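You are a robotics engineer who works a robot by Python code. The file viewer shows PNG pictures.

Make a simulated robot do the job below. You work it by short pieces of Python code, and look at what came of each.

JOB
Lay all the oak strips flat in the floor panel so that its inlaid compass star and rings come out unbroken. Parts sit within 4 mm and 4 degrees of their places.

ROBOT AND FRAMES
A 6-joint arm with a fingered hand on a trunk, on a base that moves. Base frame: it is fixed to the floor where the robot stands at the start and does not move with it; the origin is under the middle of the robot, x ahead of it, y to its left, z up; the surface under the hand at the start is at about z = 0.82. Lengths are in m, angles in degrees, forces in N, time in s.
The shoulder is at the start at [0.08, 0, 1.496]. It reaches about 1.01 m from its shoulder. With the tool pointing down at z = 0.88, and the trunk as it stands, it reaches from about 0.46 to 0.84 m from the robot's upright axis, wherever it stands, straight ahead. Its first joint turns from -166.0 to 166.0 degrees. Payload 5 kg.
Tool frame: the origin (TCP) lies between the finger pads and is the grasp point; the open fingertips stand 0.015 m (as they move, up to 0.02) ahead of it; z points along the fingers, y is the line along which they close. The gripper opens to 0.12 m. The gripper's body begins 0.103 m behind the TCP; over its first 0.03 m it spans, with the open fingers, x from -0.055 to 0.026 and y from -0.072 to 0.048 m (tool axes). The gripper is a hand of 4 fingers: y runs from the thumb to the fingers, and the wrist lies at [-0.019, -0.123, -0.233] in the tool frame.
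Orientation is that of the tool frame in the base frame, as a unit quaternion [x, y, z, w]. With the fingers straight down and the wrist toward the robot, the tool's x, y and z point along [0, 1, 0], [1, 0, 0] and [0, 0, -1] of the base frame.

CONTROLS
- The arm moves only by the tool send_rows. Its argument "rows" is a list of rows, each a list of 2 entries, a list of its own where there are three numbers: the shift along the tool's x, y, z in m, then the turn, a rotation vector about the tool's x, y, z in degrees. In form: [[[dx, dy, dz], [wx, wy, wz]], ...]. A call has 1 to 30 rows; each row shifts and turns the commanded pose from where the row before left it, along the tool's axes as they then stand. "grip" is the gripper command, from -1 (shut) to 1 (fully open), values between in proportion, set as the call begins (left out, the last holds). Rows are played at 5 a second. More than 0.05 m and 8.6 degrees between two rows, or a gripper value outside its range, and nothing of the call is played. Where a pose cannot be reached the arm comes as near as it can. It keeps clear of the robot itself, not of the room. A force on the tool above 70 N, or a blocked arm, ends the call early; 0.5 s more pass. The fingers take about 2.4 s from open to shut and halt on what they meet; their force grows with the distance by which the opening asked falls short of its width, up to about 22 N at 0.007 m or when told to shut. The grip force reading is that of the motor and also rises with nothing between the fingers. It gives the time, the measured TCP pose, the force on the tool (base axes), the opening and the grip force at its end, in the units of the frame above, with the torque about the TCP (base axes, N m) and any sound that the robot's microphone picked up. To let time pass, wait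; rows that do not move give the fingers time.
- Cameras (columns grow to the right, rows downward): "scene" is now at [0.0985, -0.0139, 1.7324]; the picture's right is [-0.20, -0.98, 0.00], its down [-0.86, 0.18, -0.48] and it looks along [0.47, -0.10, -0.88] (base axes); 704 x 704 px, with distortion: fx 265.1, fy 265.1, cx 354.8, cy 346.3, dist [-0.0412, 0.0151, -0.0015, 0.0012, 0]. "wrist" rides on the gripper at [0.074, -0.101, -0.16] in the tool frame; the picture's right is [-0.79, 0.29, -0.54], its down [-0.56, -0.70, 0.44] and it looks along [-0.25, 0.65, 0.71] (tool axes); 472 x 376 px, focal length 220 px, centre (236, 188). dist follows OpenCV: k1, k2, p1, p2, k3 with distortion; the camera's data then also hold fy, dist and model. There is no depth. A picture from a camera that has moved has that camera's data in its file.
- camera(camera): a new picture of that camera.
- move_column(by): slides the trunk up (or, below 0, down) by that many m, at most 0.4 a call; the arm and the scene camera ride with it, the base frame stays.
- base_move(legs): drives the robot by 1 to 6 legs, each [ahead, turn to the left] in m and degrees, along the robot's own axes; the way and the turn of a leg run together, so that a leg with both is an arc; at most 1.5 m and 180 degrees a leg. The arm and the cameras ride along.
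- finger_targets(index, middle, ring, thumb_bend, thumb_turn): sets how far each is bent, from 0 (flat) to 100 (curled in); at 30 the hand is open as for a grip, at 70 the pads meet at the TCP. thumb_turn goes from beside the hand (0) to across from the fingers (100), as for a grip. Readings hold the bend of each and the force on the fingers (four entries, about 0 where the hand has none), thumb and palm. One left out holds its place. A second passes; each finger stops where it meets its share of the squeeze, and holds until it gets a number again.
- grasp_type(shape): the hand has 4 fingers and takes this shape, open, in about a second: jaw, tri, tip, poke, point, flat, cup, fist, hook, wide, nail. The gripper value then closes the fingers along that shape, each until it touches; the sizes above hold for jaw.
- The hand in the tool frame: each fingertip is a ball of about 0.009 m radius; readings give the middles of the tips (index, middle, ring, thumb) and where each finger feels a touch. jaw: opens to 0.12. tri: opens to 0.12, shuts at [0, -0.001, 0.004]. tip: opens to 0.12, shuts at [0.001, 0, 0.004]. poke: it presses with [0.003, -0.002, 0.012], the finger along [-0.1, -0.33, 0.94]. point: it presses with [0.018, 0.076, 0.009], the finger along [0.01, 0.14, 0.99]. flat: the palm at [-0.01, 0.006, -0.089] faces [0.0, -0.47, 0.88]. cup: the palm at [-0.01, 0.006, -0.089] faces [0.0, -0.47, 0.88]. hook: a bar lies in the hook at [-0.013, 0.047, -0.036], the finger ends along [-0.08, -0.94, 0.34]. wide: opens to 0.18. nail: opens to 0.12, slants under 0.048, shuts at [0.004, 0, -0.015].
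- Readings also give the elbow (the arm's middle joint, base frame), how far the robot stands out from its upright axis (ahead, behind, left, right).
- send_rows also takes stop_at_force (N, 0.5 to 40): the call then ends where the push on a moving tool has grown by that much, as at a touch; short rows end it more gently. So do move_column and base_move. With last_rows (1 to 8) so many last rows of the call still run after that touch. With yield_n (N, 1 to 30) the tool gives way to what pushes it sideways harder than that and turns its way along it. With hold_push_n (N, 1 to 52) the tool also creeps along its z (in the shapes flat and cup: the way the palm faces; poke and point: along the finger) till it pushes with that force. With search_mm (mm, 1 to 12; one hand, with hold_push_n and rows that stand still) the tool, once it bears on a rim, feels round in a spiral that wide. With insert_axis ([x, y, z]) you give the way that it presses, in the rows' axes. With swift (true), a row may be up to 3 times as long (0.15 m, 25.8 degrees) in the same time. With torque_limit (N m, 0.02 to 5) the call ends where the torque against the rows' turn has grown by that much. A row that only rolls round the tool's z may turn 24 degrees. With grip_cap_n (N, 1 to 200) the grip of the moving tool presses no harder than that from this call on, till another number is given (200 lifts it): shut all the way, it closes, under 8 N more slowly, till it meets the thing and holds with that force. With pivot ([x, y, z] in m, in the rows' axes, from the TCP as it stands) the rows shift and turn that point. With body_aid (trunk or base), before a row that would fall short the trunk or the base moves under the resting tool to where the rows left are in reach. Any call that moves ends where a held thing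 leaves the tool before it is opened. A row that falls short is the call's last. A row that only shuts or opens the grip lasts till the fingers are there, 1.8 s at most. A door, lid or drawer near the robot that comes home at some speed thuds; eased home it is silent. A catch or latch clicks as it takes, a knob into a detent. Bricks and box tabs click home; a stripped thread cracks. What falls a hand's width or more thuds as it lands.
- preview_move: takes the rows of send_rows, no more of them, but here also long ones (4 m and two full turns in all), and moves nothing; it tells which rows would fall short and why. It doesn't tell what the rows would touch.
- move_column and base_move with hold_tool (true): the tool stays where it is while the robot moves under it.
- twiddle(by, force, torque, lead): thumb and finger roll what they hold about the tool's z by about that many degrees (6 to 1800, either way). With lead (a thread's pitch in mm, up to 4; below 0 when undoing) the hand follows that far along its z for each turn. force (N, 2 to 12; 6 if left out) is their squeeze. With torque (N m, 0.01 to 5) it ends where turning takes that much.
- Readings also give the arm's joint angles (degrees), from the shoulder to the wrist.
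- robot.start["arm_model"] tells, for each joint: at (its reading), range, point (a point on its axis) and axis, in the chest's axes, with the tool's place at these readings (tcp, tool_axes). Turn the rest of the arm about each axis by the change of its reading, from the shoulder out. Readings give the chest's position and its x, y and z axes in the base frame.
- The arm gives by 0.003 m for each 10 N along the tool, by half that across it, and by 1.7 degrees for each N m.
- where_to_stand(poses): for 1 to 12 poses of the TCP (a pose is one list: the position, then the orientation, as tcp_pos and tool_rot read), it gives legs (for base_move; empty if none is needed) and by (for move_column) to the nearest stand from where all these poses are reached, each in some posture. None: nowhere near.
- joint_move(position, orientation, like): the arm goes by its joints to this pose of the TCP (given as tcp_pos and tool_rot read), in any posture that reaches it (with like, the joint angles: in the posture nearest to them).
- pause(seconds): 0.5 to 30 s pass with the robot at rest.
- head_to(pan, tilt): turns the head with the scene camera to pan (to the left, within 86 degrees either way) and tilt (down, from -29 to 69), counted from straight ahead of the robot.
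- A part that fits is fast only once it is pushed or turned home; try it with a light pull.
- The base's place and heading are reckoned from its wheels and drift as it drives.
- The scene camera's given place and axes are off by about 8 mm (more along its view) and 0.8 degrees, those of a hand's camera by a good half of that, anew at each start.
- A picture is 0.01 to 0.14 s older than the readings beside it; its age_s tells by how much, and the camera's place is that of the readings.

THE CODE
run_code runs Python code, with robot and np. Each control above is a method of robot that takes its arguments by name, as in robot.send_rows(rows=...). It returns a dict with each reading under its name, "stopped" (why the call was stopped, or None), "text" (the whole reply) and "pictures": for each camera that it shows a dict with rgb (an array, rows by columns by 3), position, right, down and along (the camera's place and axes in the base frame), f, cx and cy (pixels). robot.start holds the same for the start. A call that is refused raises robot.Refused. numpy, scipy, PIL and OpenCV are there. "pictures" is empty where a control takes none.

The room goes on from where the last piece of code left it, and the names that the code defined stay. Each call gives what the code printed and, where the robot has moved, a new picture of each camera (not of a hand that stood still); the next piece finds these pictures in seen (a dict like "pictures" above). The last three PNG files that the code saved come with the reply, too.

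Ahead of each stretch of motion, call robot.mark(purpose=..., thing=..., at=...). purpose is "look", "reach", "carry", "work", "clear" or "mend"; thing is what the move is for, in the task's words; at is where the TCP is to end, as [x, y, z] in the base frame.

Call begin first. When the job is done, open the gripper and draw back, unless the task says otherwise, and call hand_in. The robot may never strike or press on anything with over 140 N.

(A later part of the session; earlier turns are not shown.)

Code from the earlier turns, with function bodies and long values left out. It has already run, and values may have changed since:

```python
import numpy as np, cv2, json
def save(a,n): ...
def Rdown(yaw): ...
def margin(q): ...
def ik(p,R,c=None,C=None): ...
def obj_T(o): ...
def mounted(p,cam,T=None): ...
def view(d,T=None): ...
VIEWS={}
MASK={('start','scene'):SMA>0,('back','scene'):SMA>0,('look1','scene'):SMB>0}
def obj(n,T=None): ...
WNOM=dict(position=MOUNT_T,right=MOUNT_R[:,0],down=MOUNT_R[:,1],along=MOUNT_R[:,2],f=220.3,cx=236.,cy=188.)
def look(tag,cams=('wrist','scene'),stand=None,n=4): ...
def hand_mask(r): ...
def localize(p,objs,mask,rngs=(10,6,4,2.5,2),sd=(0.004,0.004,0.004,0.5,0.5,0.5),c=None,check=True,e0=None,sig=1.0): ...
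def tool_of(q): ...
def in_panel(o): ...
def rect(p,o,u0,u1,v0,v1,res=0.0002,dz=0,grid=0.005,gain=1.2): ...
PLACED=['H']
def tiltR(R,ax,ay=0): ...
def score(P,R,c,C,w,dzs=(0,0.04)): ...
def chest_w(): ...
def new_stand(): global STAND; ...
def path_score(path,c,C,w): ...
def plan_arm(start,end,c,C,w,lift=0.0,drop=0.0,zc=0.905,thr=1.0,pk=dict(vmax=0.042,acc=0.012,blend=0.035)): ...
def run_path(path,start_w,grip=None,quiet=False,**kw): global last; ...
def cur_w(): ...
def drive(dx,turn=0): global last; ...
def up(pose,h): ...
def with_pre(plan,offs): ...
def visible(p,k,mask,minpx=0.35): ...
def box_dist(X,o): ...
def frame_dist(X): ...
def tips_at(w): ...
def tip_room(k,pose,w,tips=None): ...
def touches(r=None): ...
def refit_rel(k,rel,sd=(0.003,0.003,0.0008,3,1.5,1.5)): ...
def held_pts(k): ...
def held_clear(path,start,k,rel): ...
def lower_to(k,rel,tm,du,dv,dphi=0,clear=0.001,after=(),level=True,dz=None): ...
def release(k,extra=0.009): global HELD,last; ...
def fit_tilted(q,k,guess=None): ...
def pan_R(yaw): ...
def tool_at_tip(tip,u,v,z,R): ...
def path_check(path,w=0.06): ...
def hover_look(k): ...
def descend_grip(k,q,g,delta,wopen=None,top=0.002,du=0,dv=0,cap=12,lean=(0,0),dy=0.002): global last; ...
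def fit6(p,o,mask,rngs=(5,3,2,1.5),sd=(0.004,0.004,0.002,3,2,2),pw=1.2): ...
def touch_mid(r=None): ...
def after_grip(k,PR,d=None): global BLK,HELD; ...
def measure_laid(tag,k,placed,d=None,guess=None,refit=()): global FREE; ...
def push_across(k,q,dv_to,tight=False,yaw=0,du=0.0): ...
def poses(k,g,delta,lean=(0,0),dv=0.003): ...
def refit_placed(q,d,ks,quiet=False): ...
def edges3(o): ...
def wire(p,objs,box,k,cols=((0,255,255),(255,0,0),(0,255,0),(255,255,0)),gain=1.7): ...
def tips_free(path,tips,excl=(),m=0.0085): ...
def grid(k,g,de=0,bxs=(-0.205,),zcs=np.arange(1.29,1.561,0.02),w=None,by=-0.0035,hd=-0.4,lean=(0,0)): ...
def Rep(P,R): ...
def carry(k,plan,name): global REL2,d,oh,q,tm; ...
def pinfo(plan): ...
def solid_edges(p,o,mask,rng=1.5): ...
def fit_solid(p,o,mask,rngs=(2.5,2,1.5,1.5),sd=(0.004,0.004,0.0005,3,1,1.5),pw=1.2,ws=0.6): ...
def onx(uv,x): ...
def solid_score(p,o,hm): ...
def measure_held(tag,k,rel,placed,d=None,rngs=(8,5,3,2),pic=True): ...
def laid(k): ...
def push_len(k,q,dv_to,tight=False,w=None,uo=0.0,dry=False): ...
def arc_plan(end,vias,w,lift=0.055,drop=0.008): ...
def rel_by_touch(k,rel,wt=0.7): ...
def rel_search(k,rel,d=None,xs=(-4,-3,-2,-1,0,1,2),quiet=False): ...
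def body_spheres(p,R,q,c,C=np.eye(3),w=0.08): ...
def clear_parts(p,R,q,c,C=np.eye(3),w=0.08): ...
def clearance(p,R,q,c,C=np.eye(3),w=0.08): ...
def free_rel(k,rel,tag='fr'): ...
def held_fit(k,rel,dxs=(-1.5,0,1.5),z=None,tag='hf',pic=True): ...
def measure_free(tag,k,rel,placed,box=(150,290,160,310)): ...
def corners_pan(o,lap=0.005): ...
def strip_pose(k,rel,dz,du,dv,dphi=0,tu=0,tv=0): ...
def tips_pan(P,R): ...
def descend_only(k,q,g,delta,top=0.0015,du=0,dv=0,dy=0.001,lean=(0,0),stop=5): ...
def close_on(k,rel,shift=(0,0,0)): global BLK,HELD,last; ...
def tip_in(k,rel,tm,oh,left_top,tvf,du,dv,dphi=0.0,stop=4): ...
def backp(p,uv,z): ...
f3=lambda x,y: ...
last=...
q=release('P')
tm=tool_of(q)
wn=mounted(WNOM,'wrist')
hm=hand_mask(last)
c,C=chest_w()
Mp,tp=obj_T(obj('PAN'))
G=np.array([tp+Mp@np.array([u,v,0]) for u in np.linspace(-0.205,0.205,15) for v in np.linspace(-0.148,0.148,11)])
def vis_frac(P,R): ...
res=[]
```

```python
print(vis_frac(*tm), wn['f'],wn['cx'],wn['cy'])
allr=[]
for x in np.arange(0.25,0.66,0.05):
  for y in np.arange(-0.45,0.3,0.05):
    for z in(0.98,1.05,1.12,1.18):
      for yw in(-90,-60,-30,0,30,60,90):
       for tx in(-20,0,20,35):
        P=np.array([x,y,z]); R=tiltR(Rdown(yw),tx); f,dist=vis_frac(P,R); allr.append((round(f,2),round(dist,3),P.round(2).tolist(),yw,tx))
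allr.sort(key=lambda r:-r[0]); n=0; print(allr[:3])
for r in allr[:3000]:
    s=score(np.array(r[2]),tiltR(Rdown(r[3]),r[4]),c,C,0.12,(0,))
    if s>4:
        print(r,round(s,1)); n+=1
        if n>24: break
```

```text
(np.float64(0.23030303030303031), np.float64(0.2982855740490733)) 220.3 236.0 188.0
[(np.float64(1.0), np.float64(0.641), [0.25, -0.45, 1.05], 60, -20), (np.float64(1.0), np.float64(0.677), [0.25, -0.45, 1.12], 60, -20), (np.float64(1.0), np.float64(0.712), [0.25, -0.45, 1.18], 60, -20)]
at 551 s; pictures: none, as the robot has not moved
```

```python
print(score(*tm,c,C,0.12,(0,)),c)
for P,yw,tx in (([0.4,-0.35,1.0],30,0),([0.45,-0.3,1.0],0,0),([0.45,-0.3,1.0],-45,0),([0.45,-0.1,1.0],90,0),([0.45,-0.25,1.0],60,0),([0.5,0.1,1.0],-90,0)):
    P=np.array(P); R=tiltR(Rdown(yw),tx); qq=ik(P,R,c,C); print(P,yw,np.round(vis_frac(P,R),2),None if qq is None else (np.round(qq),round(margin(qq),1),np.round(clear_parts(P,R,qq,c,C,0.12),3)))
good=[]
for r in allr:
    if r[0]<0.55: break
    s=score(np.array(r[2]),tiltR(Rdown(r[3]),r[4]),c,C,0.12,(0,))
    if s>4:
        good.append(r); print(r,round(s,1))
        if len(good)>15: break
```

```text
11.358603696108318 [-0.01538843 -0.00088927  1.4302    ]
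[ 0.4  -0.35  1.  ] 30 [0.45 0.44] (array([  61.,   22.,    0.,  103.,   43., -118.,  -67.]), np.float64(-2.9), array([0.222, 0.312, 0.752, 0.663, 0.133, 0.166]))
[ 0.45 -0.3   1.  ] 0 [0.16 0.37] (array([  50.,   13.,    0.,  117.,   28., -103.,  -37.]), np.float64(11.9), array([0.332, 0.259, 0.715, 0.597, 0.107, 0.147]))
[ 0.45 -0.3   1.  ] -45 [0.08 0.38] (array([ 38.,   7.,   0., 126.,  -4., -96.,   5.]), np.float64(19.1), array([0.355, 0.273, 0.686, 0.557, 0.096, 0.13 ]))
[ 0.45 -0.1   1.  ] 90 [0.81 0.36] (array([  29.,   19.,    0.,  109.,   49., -136.,  -85.]), np.float64(-20.6), array([0.431, 0.251, 0.576, 0.554, 0.123, 0.07 ]))
[ 0.45 -0.25  1.  ] 60 [0.78 0.41] (array([  47.,   23.,    0.,  101.,   46., -127.,  -79.]), np.float64(-11.7), array([0.286, 0.276, 0.724, 0.635, 0.137, 0.095]))
[0.5 0.1 1. ] -90 [0.35 0.47] (array([ -28.,   20.,    0.,  106.,  -48., -135.,   86.]), np.float64(-19.9), array([0.707, 0.2  , 0.295, 0.364, 0.126, 0.068]))
(np.float64(0.58), np.float64(0.579), [0.6, 0.25, 0.98], -60, -20) 5.1
(np.float64(0.58), np.float64(0.606), [0.65, 0.25, 0.98], -60, -20) 10.3
(np.float64(0.56), np.float64(0.32), [0.4, -0.1, 0.98], 30, 0) 5.3
at 551 s; pictures: none, as the robot has not moved
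```

```python
st=cur_w(); c,C=chest_w(); endp=(np.array([0.47,-0.40,0.99]),Rdown(-60))
s_,path,how=plan_arm(st,endp,c,C,0.12,0.05,0.0); print(s_,how,len(path),path_score(path,c,C,0.12).round(0))
tips=np.array(last['fingertips'])[[0,1,3]]; print(tips_free(path,tips))
assert s_>3
robot.mark(purpose='clear',thing='finished floor panel',at=Rep(endp[0]-[0.17,0,0],endp[1]))
run_path(path,st,grip=1.0)
drive(-0.17)
new_stand()
d,=look('final',('scene',)); p=view(d)
save(rect(p,obj('PAN'),-0.26,0.26,-0.19,0.19,res=0.0004,grid=1.0,gain=1.0),'a.png')
```

```text
7.213762690142019 (0, 0, 0.5) 10 [10.  8.  7. 12. 16. 19. 22. 23. 24. 24.]
[ 10.6  29.6  54.9  69.7  81.1  92.5 103.9 116.  126.4 130.3]
{'t': 553.6, 'stopped': None, 'tcp_pos': [0.4632, -0.4045, 0.9913], 'wrist_force': [0.3, 0.0, 0.7], 'gripper_width': 0.1195, 'grasp_force': 0.1, 'joint angles': [43.0, 15.9, 0.0, 111.2, -10.0, -91.4, 13.7], 'robot x, y, heading': [-0.0183, -0.0052, -0.4], 'chest position': [-0.0175, -0.0039, 1.4302]} yaw -60.34
    ["joints allow a turn about the tool's z of: [60.0, -100.0]"]
{'t': 555.7, 'stopped': None, 'tcp_pos': [0.2949, -0.4058, 0.9917], 'wrist_force': [-0.6, -0.6, -0.1], 'gripper_width': 0.1195, 'grasp_force': 0.1, 'joint angles': [43.0, 15.9, 0.0, 111.1, -10.0, -91.3, 13.8], 'robot x, y, heading': [-0.1848, -0.003, -0.1], 'chest position': [-0.1861, -0.0043, 1.4317]} yaw -60.45
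st15 drift [0.71 2.21 0.13] {'n': 1075, 'inl': 1044, 'rms': 0.21} base [-0.1854 -0.0033  1.4317] hd -0.20
at 556 s; pictures: scene, wrist, a.png
```

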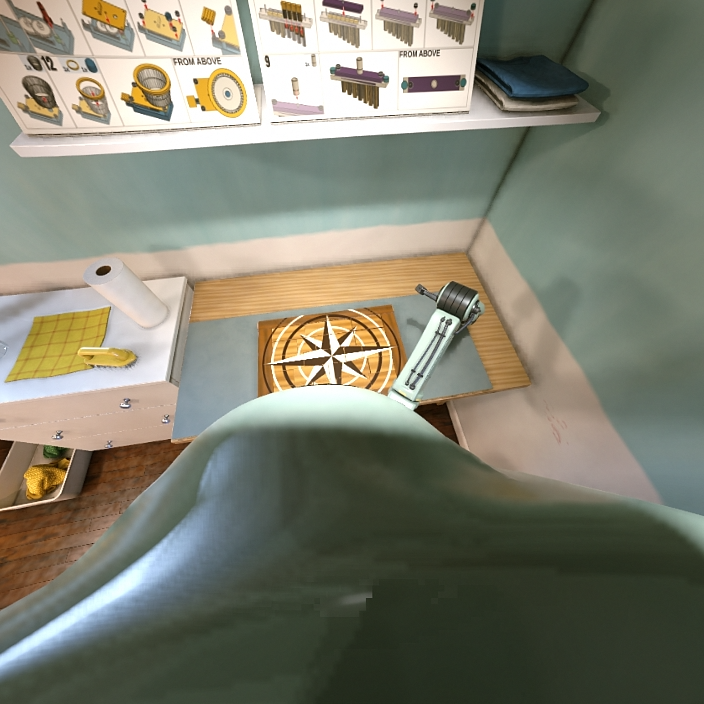

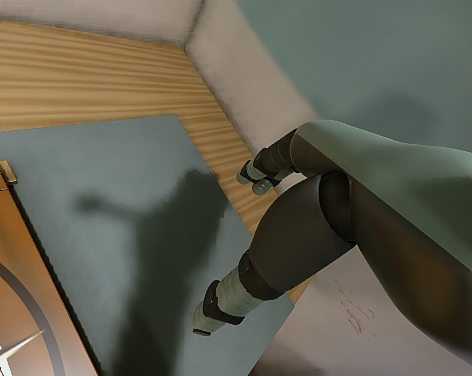

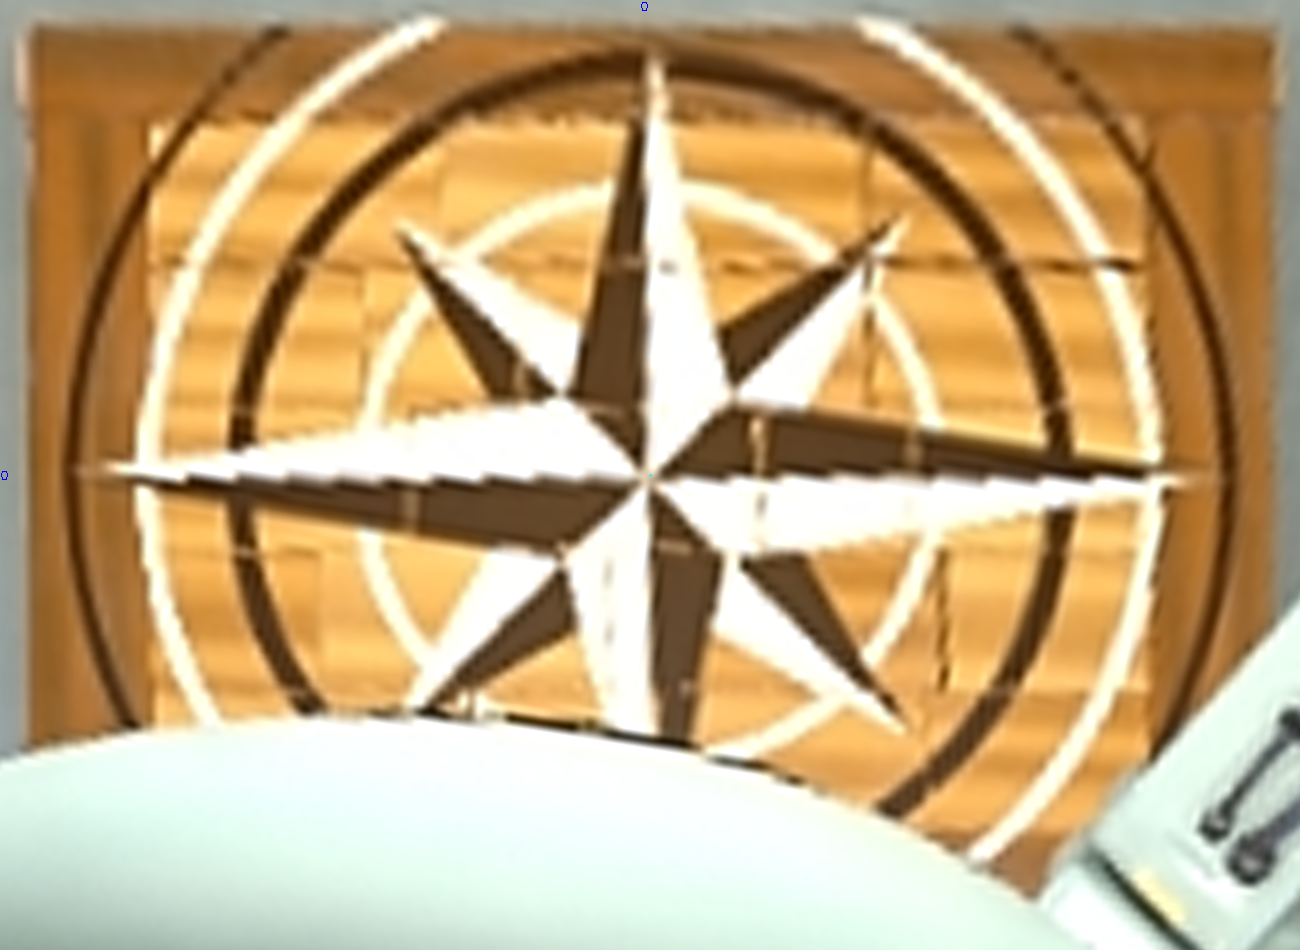

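```python
for k in 'OJSPLRTMADBIGFECQNHK':
    g=in_panel(obj(k)); print(k,'du %.1f dv %.1f dist %.1f turn %.1f'%(g[0],g[1],np.hypot(g[0],g[1]),g[3]))
key=[k for k in VIEWS if k[0].startswith('hovS') and k[1]=='wrist'][0]; d_=VIEWS[key]; p=view(d_); m=MASK[key]
qq,e,i1=localize(p,[obj('PAN')]+[obj(n) for n in PLACED if n not in 'SPJ'],m,rngs=(5,3,2),sd=(0.003,0.003,0.001,0.12,0.12,0.3)); print(i1)
for k in 'QNHKGFECADBILRTM':
    if visible(qq,k,m):
        o6,i3=fit6(qq,obj(k),m,rngs=(3,2,1.5),sd=(0.002,0.002,0.002,2,3,3),pw=0.5); print(k,'free fit',in_panel(o6),i3['inl'])
save(rect(qq,obj('PAN'),-0.22,0.22,-0.165,0.165,res=0.00035,grid=1.0,gain=1.3),'a.png')
```

```text
O du -0.8 dv -1.3 dist 1.5 turn 0.3
J du -1.6 dv -1.1 dist 1.9 turn 0.1
S du -1.8 dv -1.2 dist 2.1 turn 0.1
P du -0.2 dv -0.3 dist 0.4 turn -0.4
L du -0.9 dv -3.0 dist 3.1 turn 0.3
R du -0.9 dv -1.8 dist 2.0 turn 0.7
T du -0.8 dv -1.9 dist 2.0 turn 0.2
M du 0.4 dv -2.0 dist 2.1 turn 0.1
A du -0.4 dv -1.6 dist 1.6 turn -0.0
D du -0.7 dv -1.6 dist 1.8 turn 0.1
B du 0.4 dv -1.4 dist 1.5 turn -0.2
I du 0.5 dv -1.5 dist 1.6 turn -0.0
G du -0.4 dv -1.4 dist 1.4 turn 0.2
F du -1.4 dv -1.2 dist 1.8 turn -0.1
E du -0.9 dv -1.2 dist 1.6 turn 0.3
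C du 0.7 dv -0.1 dist 0.7 turn -0.2
Q du -0.1 dv -0.7 dist 0.7 turn 0.3
N du -0.0 dv -0.4 dist 0.4 turn -0.4
H du 1.3 dv -0.5 dist 1.4 turn -0.2
K du 1.4 dv 0.2 dist 1.4 turn 0.6
{'n': 3403, 'inl': 3133, 'rms': 0.22}
Q free fit [-0.79 -1.17 -0.44  0.44 -0.12 -0.08] 283
N free fit [-1.3  -1.32 -1.33 -0.4   0.75  0.05] 187
H free fit [ 1.83 -0.24 -0.02 -0.51  0.77  0.86] 95
G free fit [-0.07 -1.96 -0.43 -0.56 -1.17  0.7 ] 36
F free fit [-2.04 -1.59 -0.69  0.15 -0.34 -0.2 ] 250
E free fit [-0.31 -0.49  1.26  0.72 -0.79 -0.74] 236
A free fit [-1.17 -1.7  -0.53 -0.03  0.24 -0.18] 183
D free fit [-2.19 -1.93 -1.27 -0.18  0.37  1.11] 314
B free fit [ 1.12 -0.9   2.81 -0.16  3.13 -0.42] 143
I free fit [ 0.57 -1.64 -0.6  -0.1  -0.81  0.01] 131
L free fit [ 0.06 -3.01  0.55  0.35 -0.01  0.03] 202
R free fit [ 1.48 -2.45  1.51  0.19  0.71  0.89] 175
T free fit [-0.9  -1.79  0.02  0.05 -0.12  0.39] 281
M free fit [ 0.53 -2.54  1.76 -0.16  0.98 -2.1 ] 198
at 556 s; pictures: a.png
```

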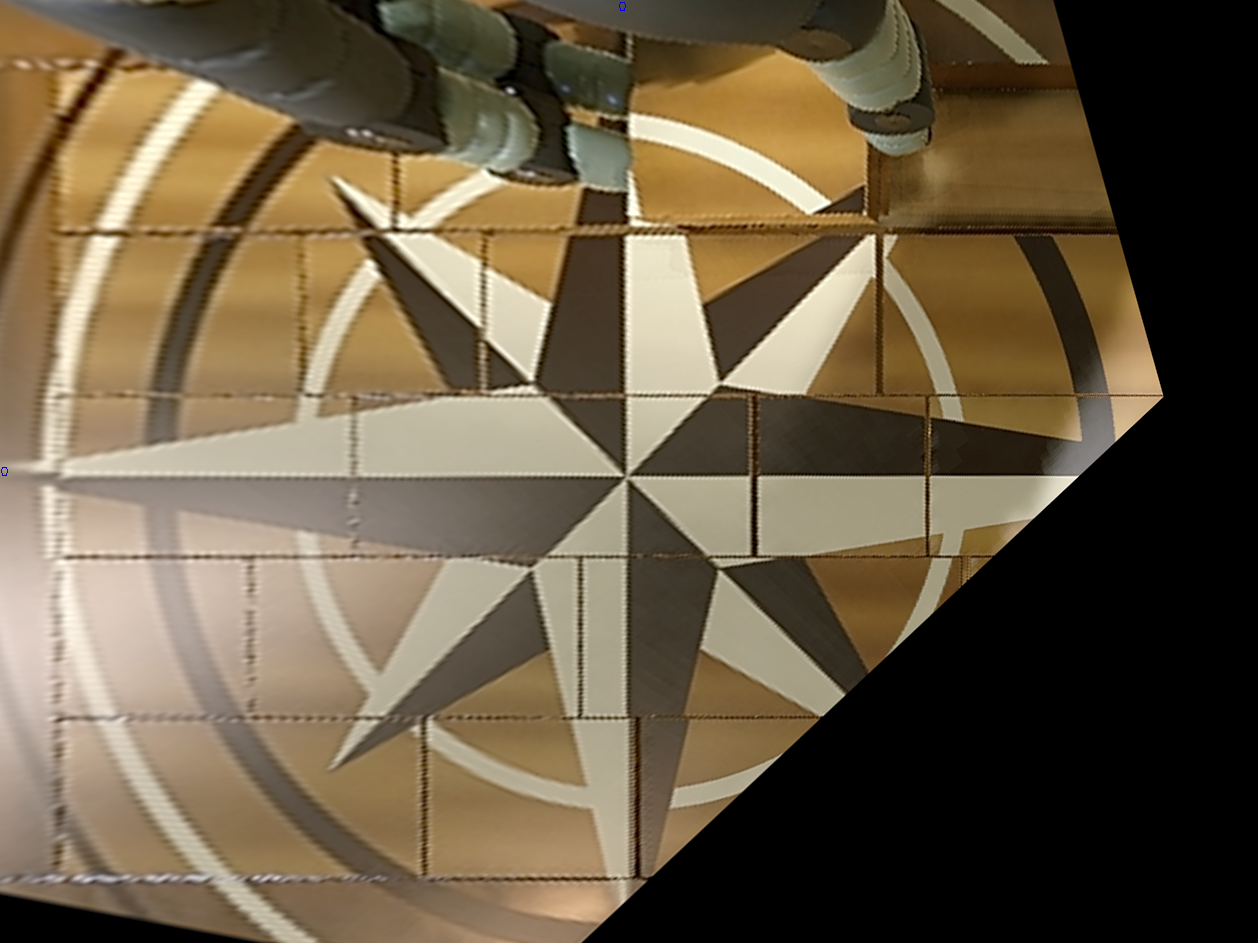

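Request:
hand_in()

```text
Handed in.
```

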